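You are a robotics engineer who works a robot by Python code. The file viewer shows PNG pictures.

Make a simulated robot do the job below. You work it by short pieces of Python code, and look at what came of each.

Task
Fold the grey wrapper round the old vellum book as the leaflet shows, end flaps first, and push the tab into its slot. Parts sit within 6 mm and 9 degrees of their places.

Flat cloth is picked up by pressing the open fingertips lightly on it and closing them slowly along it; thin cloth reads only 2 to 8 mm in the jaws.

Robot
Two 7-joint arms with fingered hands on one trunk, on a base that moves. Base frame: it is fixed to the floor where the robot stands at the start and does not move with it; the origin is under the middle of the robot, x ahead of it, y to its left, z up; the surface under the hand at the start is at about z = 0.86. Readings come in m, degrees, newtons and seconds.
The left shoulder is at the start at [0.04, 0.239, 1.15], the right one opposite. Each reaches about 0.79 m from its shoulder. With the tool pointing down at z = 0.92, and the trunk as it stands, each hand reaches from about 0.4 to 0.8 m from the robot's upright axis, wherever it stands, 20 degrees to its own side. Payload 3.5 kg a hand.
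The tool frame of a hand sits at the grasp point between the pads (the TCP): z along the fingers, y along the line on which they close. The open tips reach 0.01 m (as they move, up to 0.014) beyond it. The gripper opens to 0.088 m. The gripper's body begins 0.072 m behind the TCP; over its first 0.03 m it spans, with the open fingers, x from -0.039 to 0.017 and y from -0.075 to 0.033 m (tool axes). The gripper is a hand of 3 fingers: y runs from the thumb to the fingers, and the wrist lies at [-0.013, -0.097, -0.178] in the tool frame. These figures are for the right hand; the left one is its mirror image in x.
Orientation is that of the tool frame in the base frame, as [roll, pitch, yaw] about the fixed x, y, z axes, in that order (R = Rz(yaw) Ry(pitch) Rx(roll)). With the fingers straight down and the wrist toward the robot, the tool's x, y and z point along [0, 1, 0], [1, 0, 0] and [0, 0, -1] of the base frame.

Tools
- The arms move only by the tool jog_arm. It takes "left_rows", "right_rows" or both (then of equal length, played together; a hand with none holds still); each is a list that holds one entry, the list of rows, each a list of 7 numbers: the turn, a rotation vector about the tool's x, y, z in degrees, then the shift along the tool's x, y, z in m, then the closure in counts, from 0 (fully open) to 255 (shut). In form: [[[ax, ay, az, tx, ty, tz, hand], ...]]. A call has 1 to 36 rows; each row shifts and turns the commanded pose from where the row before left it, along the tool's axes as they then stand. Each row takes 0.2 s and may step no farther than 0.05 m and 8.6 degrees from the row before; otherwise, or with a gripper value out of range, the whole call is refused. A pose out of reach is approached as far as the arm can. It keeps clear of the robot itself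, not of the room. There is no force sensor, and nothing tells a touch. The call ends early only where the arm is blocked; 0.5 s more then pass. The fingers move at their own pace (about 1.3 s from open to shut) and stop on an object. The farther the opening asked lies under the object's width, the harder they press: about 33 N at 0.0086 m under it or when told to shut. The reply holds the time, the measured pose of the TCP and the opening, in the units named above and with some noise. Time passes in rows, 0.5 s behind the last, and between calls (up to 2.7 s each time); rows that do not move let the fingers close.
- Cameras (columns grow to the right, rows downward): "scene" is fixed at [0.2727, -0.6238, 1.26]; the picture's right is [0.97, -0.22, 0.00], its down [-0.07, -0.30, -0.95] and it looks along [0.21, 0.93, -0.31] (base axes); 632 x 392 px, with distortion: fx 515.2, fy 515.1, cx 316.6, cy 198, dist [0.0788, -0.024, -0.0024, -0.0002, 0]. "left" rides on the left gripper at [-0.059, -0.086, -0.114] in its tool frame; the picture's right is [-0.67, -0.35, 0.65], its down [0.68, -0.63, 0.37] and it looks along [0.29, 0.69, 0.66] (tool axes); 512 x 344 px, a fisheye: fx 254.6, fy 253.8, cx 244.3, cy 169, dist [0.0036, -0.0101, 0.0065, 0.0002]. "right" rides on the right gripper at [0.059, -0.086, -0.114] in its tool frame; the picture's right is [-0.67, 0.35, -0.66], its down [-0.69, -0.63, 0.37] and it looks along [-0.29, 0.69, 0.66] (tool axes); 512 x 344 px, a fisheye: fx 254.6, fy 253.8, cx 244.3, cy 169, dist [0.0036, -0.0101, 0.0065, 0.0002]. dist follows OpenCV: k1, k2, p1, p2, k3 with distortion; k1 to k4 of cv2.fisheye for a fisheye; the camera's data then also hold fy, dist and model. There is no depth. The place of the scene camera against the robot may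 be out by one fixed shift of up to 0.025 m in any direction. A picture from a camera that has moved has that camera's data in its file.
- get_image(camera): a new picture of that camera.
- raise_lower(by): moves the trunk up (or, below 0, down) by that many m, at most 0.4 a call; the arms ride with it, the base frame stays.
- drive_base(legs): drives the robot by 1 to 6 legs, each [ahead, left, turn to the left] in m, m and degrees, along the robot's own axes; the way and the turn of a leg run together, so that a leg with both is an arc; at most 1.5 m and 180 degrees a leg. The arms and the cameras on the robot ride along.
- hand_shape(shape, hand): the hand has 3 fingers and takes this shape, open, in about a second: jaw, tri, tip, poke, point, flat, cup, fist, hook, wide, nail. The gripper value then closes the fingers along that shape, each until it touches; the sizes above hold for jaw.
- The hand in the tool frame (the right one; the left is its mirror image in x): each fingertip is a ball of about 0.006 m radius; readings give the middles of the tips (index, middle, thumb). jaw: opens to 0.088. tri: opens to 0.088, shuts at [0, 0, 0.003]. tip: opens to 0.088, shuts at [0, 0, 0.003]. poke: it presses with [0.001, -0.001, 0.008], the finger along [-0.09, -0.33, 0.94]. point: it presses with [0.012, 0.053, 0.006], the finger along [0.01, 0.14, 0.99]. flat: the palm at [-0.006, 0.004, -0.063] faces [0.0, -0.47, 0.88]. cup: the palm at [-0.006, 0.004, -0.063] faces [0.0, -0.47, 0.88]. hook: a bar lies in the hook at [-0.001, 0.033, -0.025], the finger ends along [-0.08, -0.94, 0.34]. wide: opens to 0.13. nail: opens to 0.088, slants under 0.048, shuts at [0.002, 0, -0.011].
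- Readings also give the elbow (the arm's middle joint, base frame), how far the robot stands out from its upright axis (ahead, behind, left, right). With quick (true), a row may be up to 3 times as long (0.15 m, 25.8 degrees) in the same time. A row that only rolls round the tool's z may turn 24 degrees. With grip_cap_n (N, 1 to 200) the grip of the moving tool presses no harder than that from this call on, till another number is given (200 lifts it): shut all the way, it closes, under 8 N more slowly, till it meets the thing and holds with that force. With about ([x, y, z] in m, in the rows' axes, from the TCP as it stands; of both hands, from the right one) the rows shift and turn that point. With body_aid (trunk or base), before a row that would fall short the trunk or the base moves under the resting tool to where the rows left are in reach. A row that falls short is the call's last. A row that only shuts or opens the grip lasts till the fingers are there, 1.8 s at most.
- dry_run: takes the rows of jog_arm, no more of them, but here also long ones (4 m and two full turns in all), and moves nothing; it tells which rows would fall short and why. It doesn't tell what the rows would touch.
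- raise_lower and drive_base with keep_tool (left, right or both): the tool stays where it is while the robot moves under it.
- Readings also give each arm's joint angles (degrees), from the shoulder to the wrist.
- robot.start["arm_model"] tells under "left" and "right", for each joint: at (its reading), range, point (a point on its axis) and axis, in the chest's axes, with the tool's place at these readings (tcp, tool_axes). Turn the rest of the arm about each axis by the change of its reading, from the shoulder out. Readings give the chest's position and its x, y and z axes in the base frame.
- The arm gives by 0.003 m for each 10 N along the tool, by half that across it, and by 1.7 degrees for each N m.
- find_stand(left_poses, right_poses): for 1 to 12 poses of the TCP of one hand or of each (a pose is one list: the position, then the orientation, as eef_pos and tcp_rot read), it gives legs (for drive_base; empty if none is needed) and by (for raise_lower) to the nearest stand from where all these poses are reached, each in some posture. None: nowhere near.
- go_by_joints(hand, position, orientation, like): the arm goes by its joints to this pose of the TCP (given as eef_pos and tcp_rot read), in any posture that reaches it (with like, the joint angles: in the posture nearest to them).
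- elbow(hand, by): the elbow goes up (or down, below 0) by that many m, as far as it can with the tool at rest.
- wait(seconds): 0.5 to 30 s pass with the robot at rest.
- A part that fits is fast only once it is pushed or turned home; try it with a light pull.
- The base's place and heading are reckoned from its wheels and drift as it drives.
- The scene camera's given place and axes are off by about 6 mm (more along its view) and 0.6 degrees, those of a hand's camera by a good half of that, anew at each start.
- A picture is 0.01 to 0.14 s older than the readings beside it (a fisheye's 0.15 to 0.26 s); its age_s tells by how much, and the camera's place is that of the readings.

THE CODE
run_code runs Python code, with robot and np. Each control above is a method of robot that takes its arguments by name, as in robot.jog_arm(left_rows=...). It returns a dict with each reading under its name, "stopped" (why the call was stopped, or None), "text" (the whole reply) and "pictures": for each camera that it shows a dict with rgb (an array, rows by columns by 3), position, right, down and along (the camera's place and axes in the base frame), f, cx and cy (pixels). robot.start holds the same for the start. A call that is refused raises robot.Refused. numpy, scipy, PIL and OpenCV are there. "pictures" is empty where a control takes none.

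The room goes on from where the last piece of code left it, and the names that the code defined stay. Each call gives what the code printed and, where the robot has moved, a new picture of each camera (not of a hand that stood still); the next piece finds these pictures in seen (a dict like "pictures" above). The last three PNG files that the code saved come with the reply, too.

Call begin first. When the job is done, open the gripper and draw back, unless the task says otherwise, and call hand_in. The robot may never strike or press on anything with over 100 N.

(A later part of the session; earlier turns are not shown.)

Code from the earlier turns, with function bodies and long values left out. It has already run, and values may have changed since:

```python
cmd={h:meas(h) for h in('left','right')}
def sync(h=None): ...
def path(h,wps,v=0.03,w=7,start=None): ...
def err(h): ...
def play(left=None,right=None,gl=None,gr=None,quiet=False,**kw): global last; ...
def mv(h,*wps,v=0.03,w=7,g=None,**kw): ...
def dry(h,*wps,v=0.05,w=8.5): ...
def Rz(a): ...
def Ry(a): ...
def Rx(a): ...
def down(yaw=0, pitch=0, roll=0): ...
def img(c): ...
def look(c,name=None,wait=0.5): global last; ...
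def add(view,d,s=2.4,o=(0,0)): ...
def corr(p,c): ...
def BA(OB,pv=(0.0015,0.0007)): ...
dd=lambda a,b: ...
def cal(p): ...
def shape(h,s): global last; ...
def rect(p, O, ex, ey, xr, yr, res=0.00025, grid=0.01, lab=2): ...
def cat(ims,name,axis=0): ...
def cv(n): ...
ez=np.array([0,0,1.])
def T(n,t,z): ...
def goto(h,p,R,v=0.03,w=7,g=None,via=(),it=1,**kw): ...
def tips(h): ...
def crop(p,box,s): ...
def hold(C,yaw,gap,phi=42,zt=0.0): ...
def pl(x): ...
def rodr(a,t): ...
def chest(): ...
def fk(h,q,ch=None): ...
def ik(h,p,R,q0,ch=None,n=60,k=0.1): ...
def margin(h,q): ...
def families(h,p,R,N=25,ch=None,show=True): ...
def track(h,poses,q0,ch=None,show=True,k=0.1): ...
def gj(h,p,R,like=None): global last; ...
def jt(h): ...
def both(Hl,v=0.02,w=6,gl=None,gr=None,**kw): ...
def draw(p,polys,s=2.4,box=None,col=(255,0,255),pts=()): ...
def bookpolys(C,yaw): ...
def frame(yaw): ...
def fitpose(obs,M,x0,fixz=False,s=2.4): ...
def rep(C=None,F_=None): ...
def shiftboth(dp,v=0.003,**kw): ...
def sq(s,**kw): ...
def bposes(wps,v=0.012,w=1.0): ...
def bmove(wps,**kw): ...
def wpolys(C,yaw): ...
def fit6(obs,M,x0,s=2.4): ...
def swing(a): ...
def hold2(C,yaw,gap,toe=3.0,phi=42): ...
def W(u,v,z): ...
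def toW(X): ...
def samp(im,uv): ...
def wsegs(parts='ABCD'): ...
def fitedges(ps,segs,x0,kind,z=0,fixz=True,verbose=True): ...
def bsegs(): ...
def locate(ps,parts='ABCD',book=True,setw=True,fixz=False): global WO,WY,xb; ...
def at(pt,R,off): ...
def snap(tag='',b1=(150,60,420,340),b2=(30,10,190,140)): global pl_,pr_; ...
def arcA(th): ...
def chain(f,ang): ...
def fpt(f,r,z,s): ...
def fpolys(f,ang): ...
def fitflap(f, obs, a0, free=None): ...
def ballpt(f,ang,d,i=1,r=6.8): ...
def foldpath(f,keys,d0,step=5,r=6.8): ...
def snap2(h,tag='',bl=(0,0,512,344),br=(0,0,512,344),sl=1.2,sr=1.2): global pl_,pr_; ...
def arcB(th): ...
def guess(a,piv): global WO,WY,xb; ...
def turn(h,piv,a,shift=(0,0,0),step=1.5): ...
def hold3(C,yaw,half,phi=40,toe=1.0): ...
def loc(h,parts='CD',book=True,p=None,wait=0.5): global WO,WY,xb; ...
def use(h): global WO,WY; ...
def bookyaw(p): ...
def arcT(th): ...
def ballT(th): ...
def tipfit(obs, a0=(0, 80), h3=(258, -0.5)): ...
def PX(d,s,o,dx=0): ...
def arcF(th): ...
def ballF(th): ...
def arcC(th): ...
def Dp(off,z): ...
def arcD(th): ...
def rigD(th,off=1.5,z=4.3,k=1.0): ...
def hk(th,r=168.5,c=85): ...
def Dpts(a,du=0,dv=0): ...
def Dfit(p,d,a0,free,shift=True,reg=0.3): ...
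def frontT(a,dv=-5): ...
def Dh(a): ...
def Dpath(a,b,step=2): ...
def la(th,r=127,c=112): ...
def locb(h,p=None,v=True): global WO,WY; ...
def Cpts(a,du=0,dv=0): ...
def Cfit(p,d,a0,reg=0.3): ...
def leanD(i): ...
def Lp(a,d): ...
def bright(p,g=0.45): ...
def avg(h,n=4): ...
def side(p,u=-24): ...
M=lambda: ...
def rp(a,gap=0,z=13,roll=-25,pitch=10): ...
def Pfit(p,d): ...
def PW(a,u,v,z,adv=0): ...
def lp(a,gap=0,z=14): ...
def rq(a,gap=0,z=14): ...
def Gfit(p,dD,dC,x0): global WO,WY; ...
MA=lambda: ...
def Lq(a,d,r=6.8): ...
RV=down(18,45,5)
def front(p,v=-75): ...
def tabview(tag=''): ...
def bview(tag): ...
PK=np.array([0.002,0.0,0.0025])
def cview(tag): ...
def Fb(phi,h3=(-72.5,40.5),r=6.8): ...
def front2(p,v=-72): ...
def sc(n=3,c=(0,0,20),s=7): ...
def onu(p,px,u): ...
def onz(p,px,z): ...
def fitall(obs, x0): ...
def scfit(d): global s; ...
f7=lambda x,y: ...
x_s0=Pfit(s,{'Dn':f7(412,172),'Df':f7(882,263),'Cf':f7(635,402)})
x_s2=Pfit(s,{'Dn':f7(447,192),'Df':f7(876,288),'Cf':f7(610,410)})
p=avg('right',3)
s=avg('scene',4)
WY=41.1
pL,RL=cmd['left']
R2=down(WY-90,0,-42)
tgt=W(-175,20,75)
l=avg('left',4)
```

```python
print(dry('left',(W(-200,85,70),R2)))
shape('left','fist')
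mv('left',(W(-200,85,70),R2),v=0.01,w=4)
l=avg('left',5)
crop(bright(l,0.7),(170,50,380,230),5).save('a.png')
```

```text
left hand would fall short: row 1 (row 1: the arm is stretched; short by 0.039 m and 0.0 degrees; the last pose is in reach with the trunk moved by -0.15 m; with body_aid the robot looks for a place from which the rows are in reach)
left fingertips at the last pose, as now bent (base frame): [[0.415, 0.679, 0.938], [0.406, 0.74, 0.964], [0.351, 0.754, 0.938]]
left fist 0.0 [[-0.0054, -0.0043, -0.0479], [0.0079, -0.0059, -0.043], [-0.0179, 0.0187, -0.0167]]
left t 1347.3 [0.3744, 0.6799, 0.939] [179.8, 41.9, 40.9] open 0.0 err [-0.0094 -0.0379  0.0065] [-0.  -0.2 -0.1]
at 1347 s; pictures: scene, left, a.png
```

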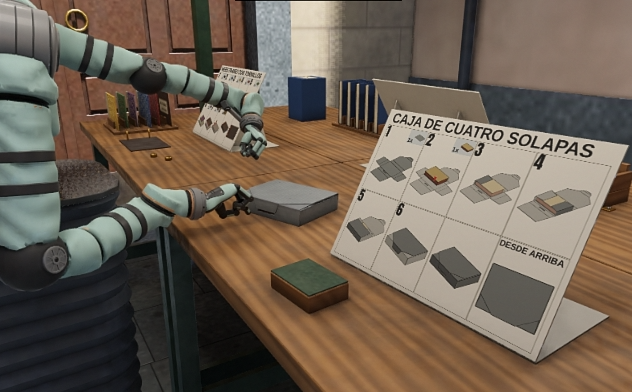

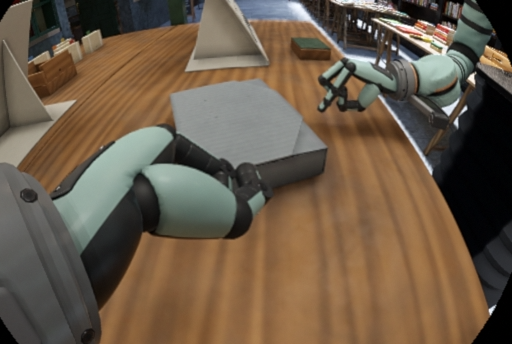

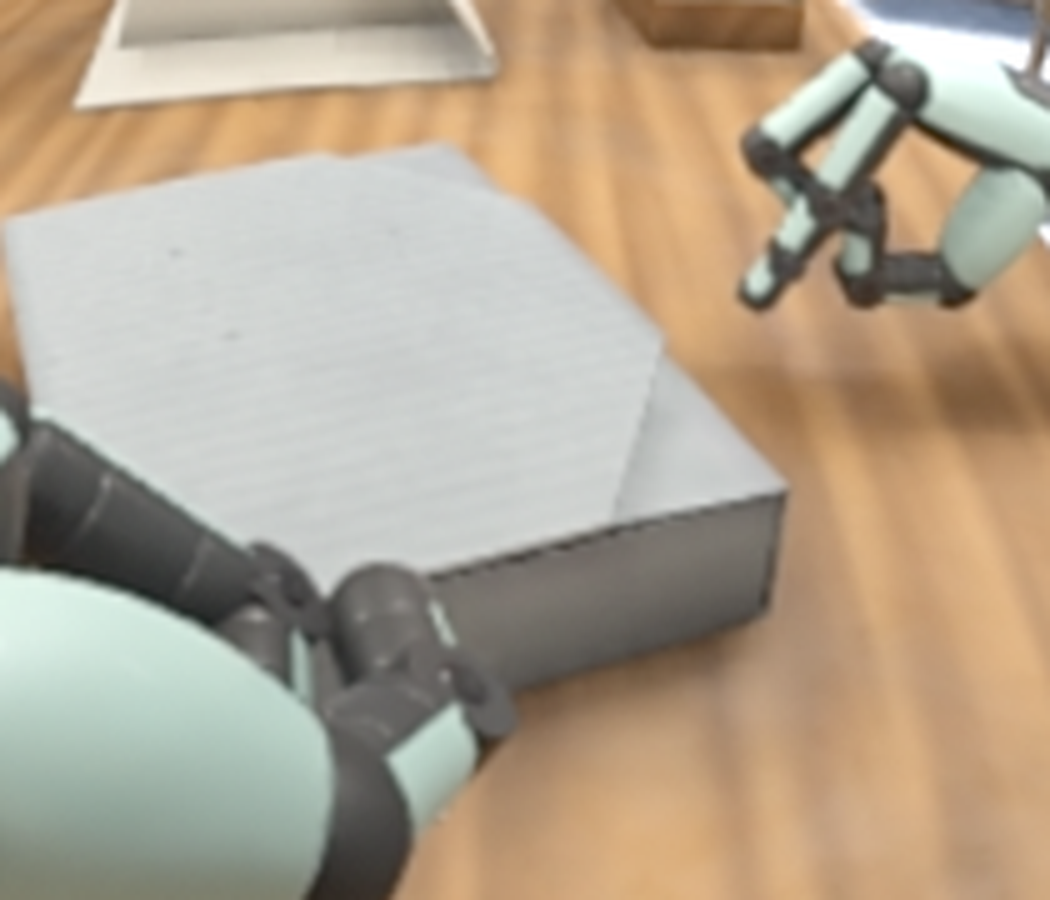

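```python
sync('left')
shape('left','jaw')
R3=down(WY-90+22,0,-42)
for tg in [W(-165,40,75),W(-165,25,75),W(-170,10,75)]:
    d=dry('left',(tg,R3)); print(d[:150])
    if d.startswith('every'): break
if d.startswith('every'):
    mv('left',(tg,R3),v=0.01,w=3)
l=avg('left',5)
crop(bright(l,0.7),(230,50,470,250),4.4).save('a.png')
```

```text
left jaw 0.0792 [[-0.0051, 0.047, 0.0029], [0.0087, 0.0459, 0.004], [-0.0026, -0.0477, 0.0021]]
every row is in reach
left fingertips at the last pose, as now bent (base frame): [[0.413, 0.633, 0.939], [0.417, 0.643, 0.93], [0.329, 0.68, 0.937]]
left t 1350.9 [0.3738, 0.6594, 0.9372] [-179.7, 42.2, 63.3] open 0.0802 err [ 0.0009 -0.0024 -0.0003] [-0.1  0.3 -0. ]
at 1351 s; pictures: scene, left, a.png
```

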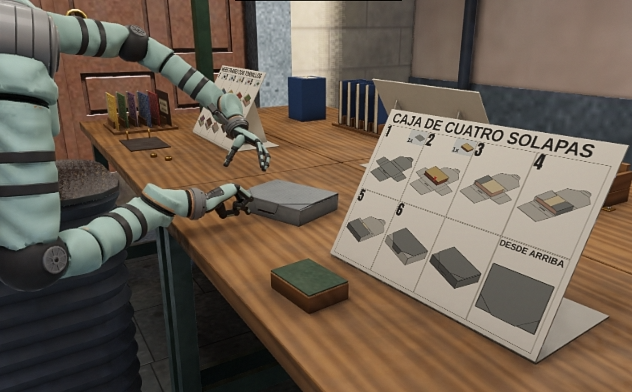

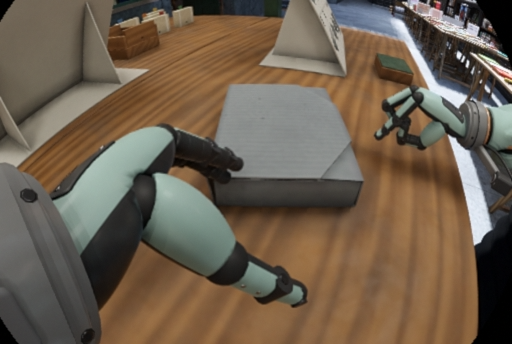

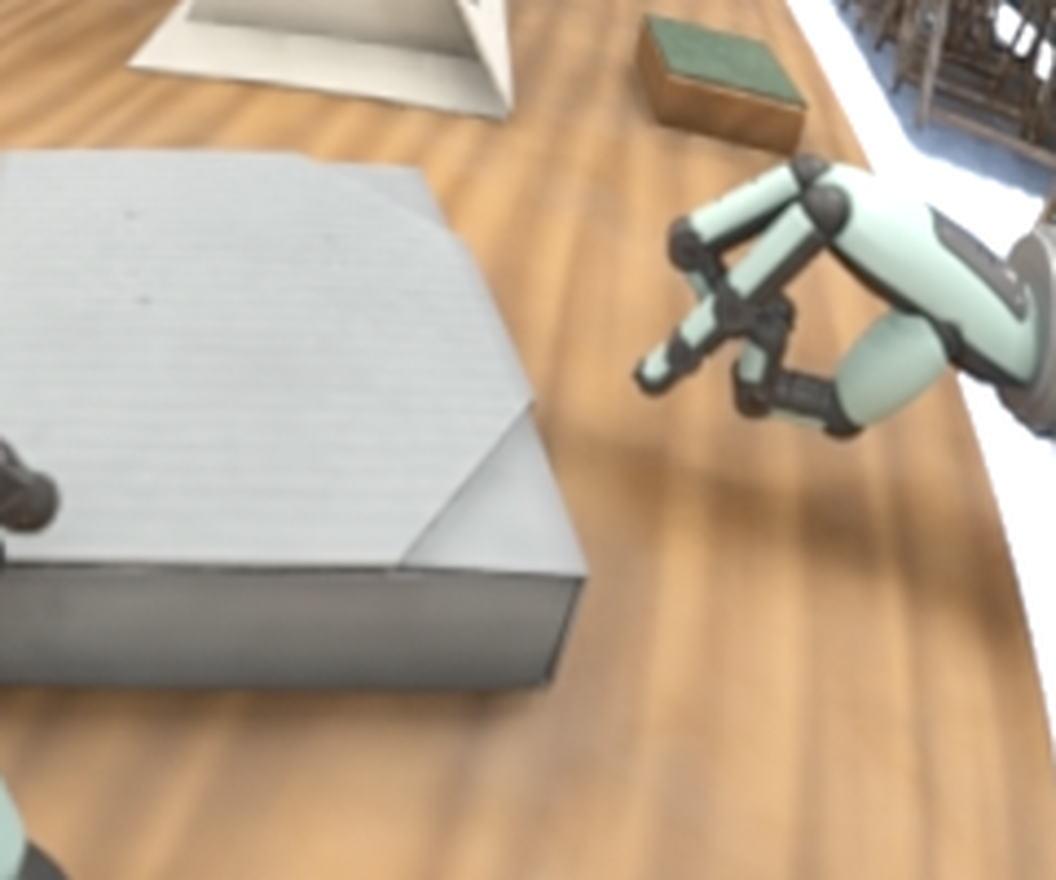

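```python
g44=lambda x,y: np.array([230,50])+(np.array([x,y])+.5)/4.4-.5
xx=Pfit(l,{'Df':g44(2,150),'Cf':g44(420,166),'Cn':g44(587,577)})
WO=np.r_[xx[:2],0.8625]; WY=xx[2]
F_=frame(WY)
rect(bright(l,0.6),W(-98.7,0,0),-F_[:,1],ez,(-0.09,0.09),(-0.01,0.055),res=0.00015,grid=0.005).save('a.png')
draw(bright(l,0.7),M(),s=5,box=(195,70,385,225)).save('b.png')
p=avg('right',4)
rect(bright(p,0.5),W(0,-74,0),F_[:,0],ez,(-0.11,0.07),(-0.01,0.055),res=0.00015,grid=0.005).save('c.png')
```

```text
[ 0.4596  0.5148 38.6111] rms 0.41
at 1353 s; pictures: a.png, b.png, c.png
```

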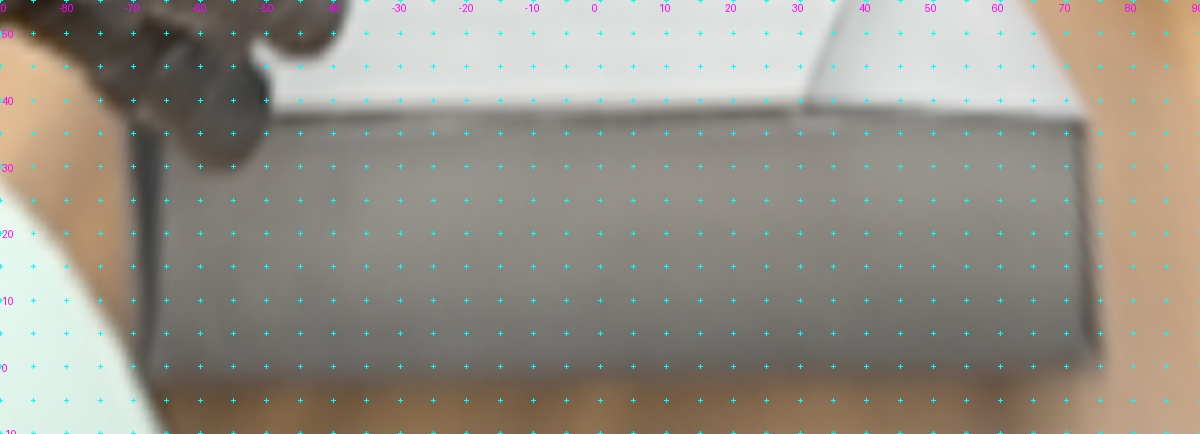

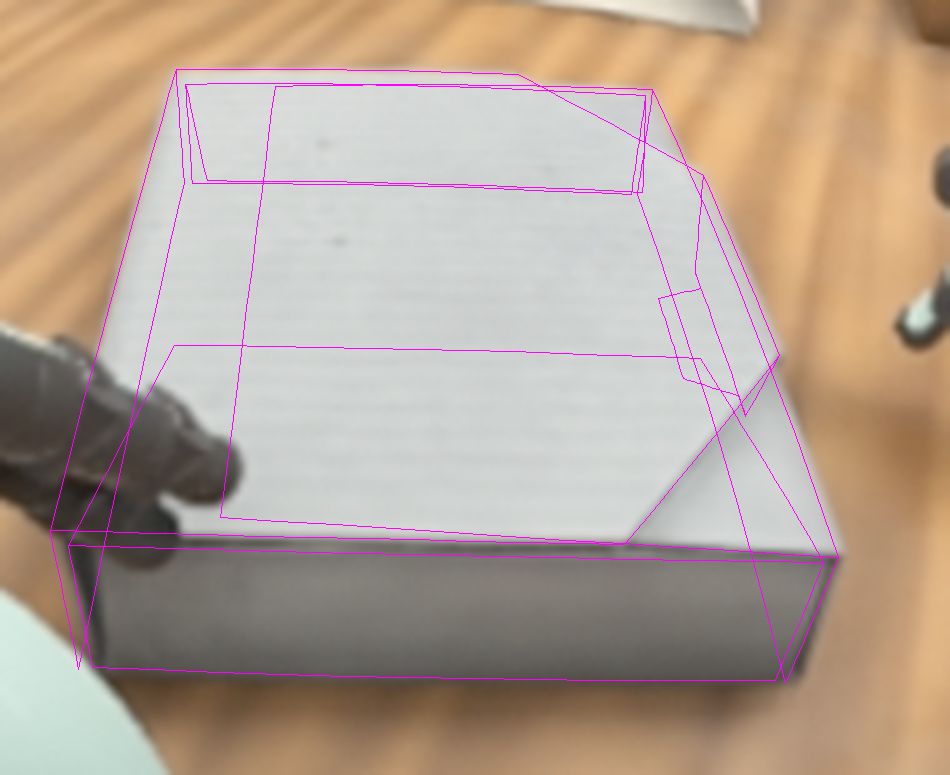

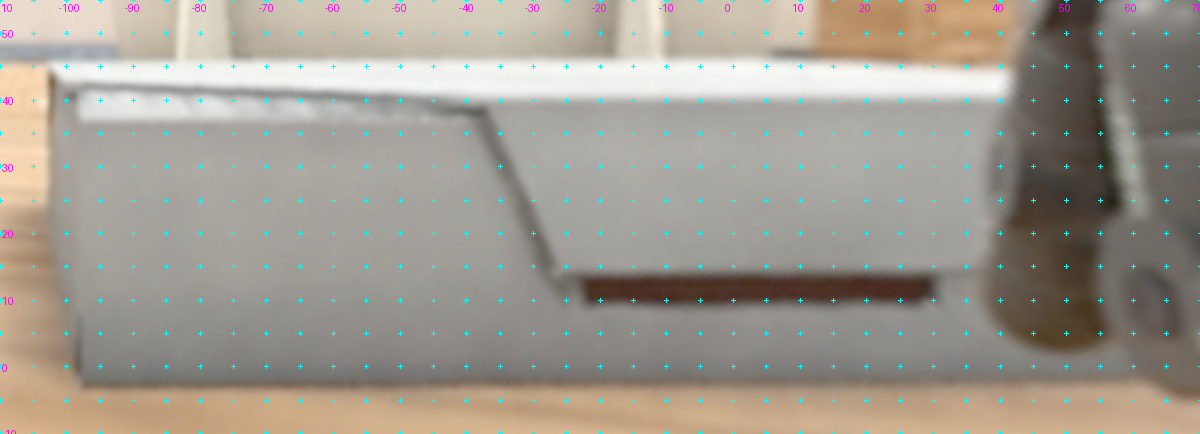

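```python
s0=avg('scene',4)
pR,RR=cmd['right']; pL,RL=cmd['left']
tR=pR+np.array([0.0,-0.03,0.11]); print(dry('right',(pR+np.array([-0.01,-0.01,0.05]),RR),(tR,RR))[:200])
tL=pL+np.array([-0.03,0.0,0.10]); print(dry('left',(tL,RL))[:200])
mv('right',(pR+np.array([-0.01,-0.01,0.05]),RR),(tR,RR),v=0.012)
mv('left',(tL,RL),v=0.012)
shape('right','jaw')
last=robot.wait(seconds=30)
last=robot.wait(seconds=30)
print(last['t'],last['left_opening'],last['right_opening'],toW(tips('left')),toW(tips('right')))
s=avg('scene',5)
cat([crop(s0,(233,165,353,237),7),crop(s,(233,165,353,237),7)]).save('a.png') if True else None
l=avg('left',3); crop(bright(l,0.7),(150,60,450,300),3.4).save('b.png')
p=avg('right',3); crop(bright(p,0.6),(0,0,512,344),2).save('c.png')
```

```text
every row is in reach
right fingertips at the last pose, as now bent (base frame): [[0.355, 0.406, 0.997], [0.329, 0.385, 1.023], [0.329, 0.399, 1.021]]
every row is in reach
left fingertips at the last pose, as now bent (base frame): [[0.384, 0.633, 1.04], [0.389, 0.642, 1.03], [0.298, 0.682, 1.037]]
right t 1359.2 [0.3545, 0.403, 0.9982] [135.1, -4.8, 107.9] open 0.0 err [ 0.0006 -0.0017  0.0001] [-0.2  0.  -0.1]
left t 1361.4 [0.342, 0.6602, 1.0374] [-179.9, 42.1, 63.3] open 0.0802 err [-0.0009 -0.0016 -0.0001] [-0.1  0.1  0.1]
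right jaw 0.0804 [[0.0031, 0.0465, 0.0033], [-0.0085, 0.0457, 0.0029], [0.0006, -0.0481, 0.0019]]
1422.4 0.0802 0.0817 [[-140.4   14.6  175.8]
 [-142.9   24.4  166.2]
 [-231.2  -22.4  174. ]] [[  31.7 -118.3  166.7]
 [  45.9 -121.4  167.6]
 [   7.2 -184.4   99.9]]
Traceback (most recent call last):
  File "code219", line 12, in <module>
    cat([crop(s0,(233,165,353,237),7),crop(s,(233,165,353,237),7)]).save('a.png') if True else None
    ~~~^^^^^^^^^^^^^^^^^^^^^^^^^^^^^^^^^^^^^^^^^^^^^^^^^^^^^^^^^^^^
TypeError: cat() missing 1 required positional argument: 'name'
at 1423 s; pictures: scene, right, left
```

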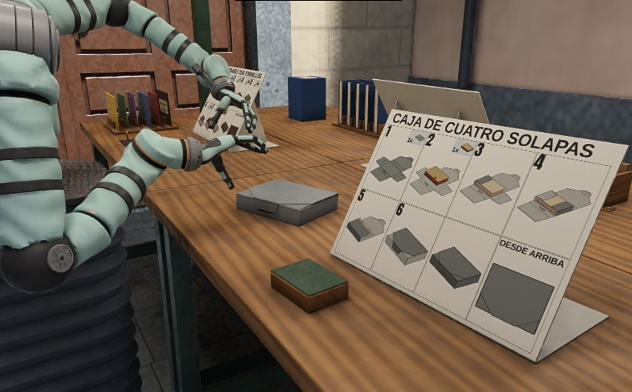

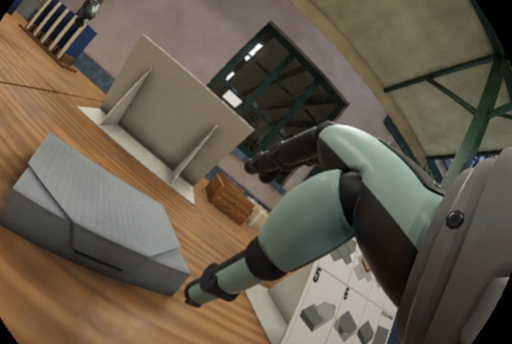

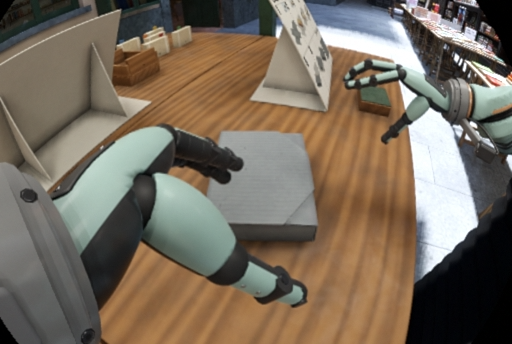

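```python
from PIL import Image
A_=crop(s0,(228,168,348,234),7); B_=crop(s,(228,168,348,234),7)
I=Image.new('RGB',(A_.width,A_.height*2)); I.paste(A_,(0,0)); I.paste(B_,(0,A_.height)); I.save('a.png')
keep=(WO.copy(),WY)
o=np.array([213,152])
xs=Pfit(s,{'Dn':f7(447,192),'Df':f7(876,288),'Cf':f7(610,410)})
WO=np.r_[xs[:2],0.8625]; WY=xs[2]
draw(bright(s,0.7),M(),s=9,box=(228,168,348,234)).save('b.png')
WO,WY=keep
p=avg('right',4); crop(bright(p,0.6),(0,125,210,305),5).save('c.png')
# compare the surroundings with the start
a=np.asarray(robot.start['pictures']['scene']['rgb'])
Image.fromarray(np.vstack([a,np.clip(s['rgb'],0,255).astype('uint8')])).resize((1011,1254)).save('d.png')
```

```text
[ 0.457   0.5294 39.9267] rms 0.1
at 1425 s; pictures: b.png, c.png, d.png
```

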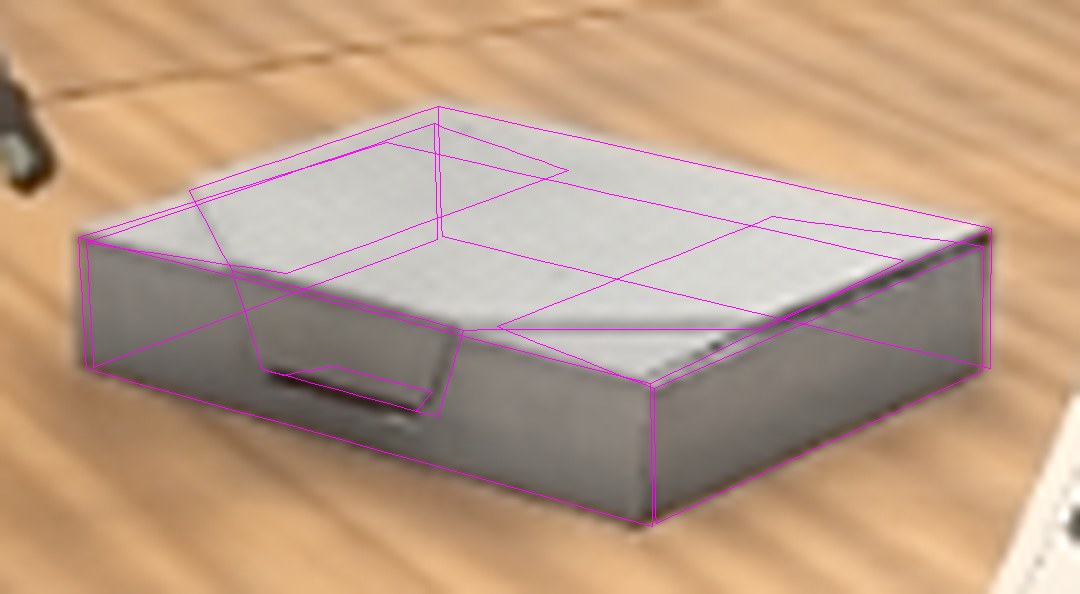

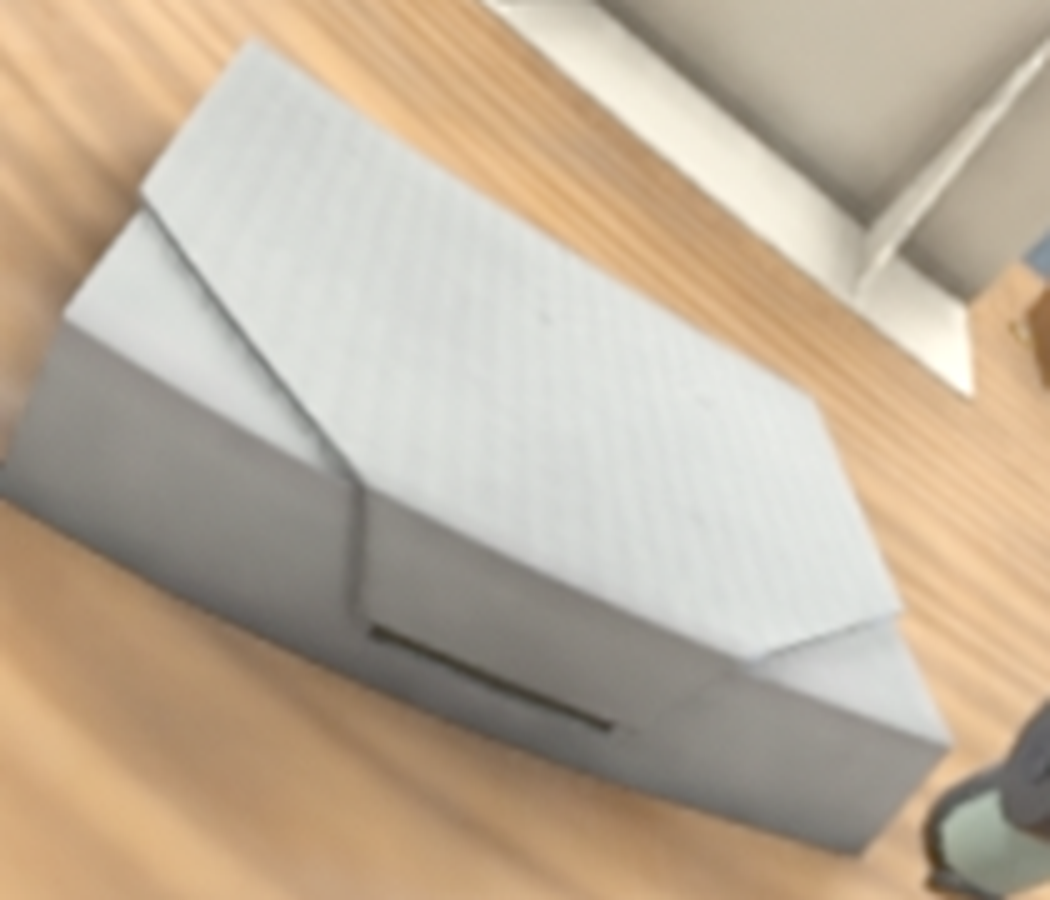

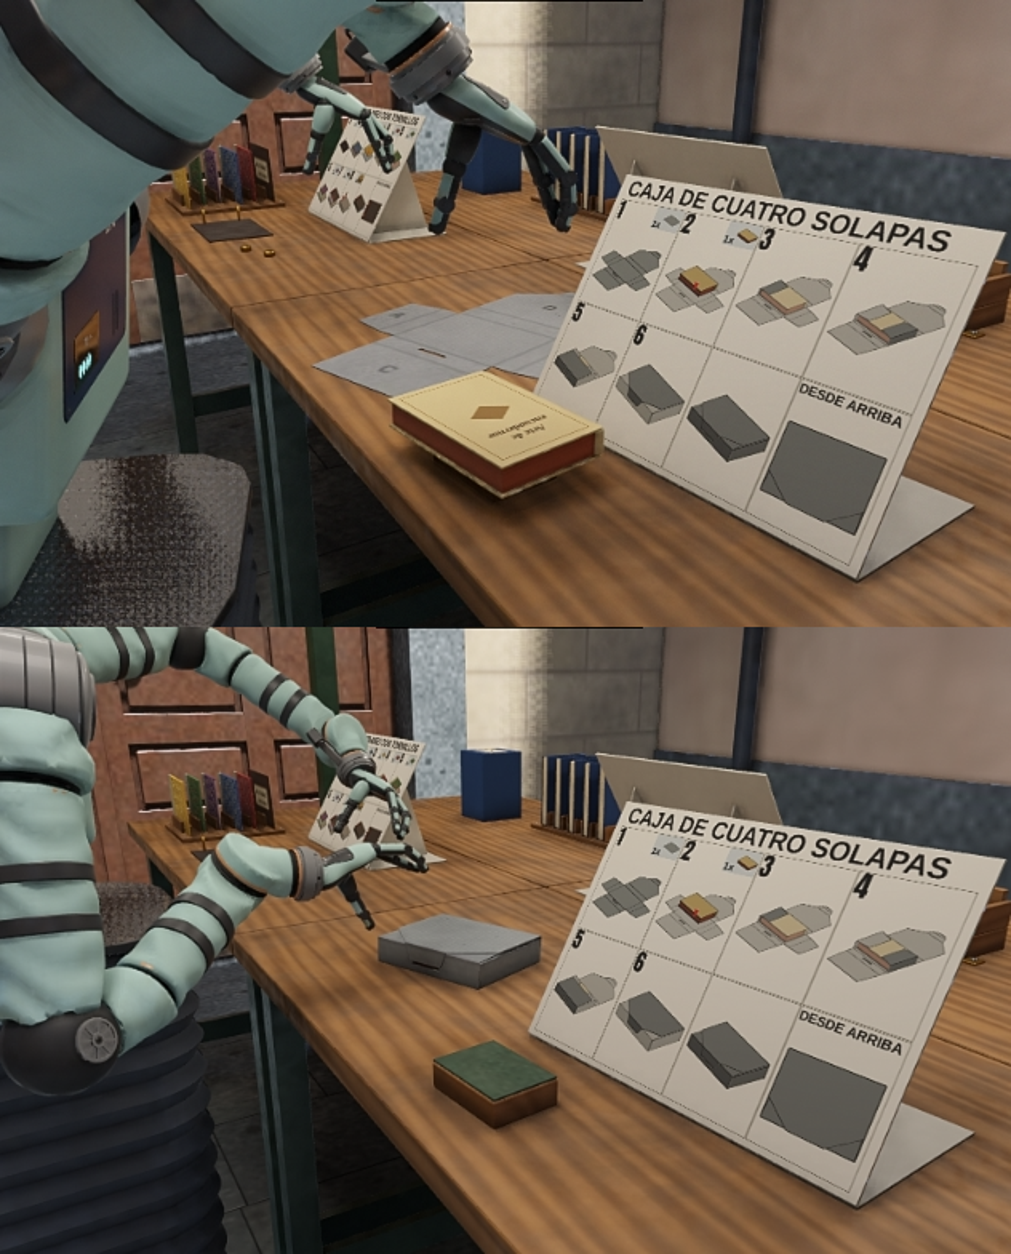

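Request:
hand_in()

```text
Handed in.
```

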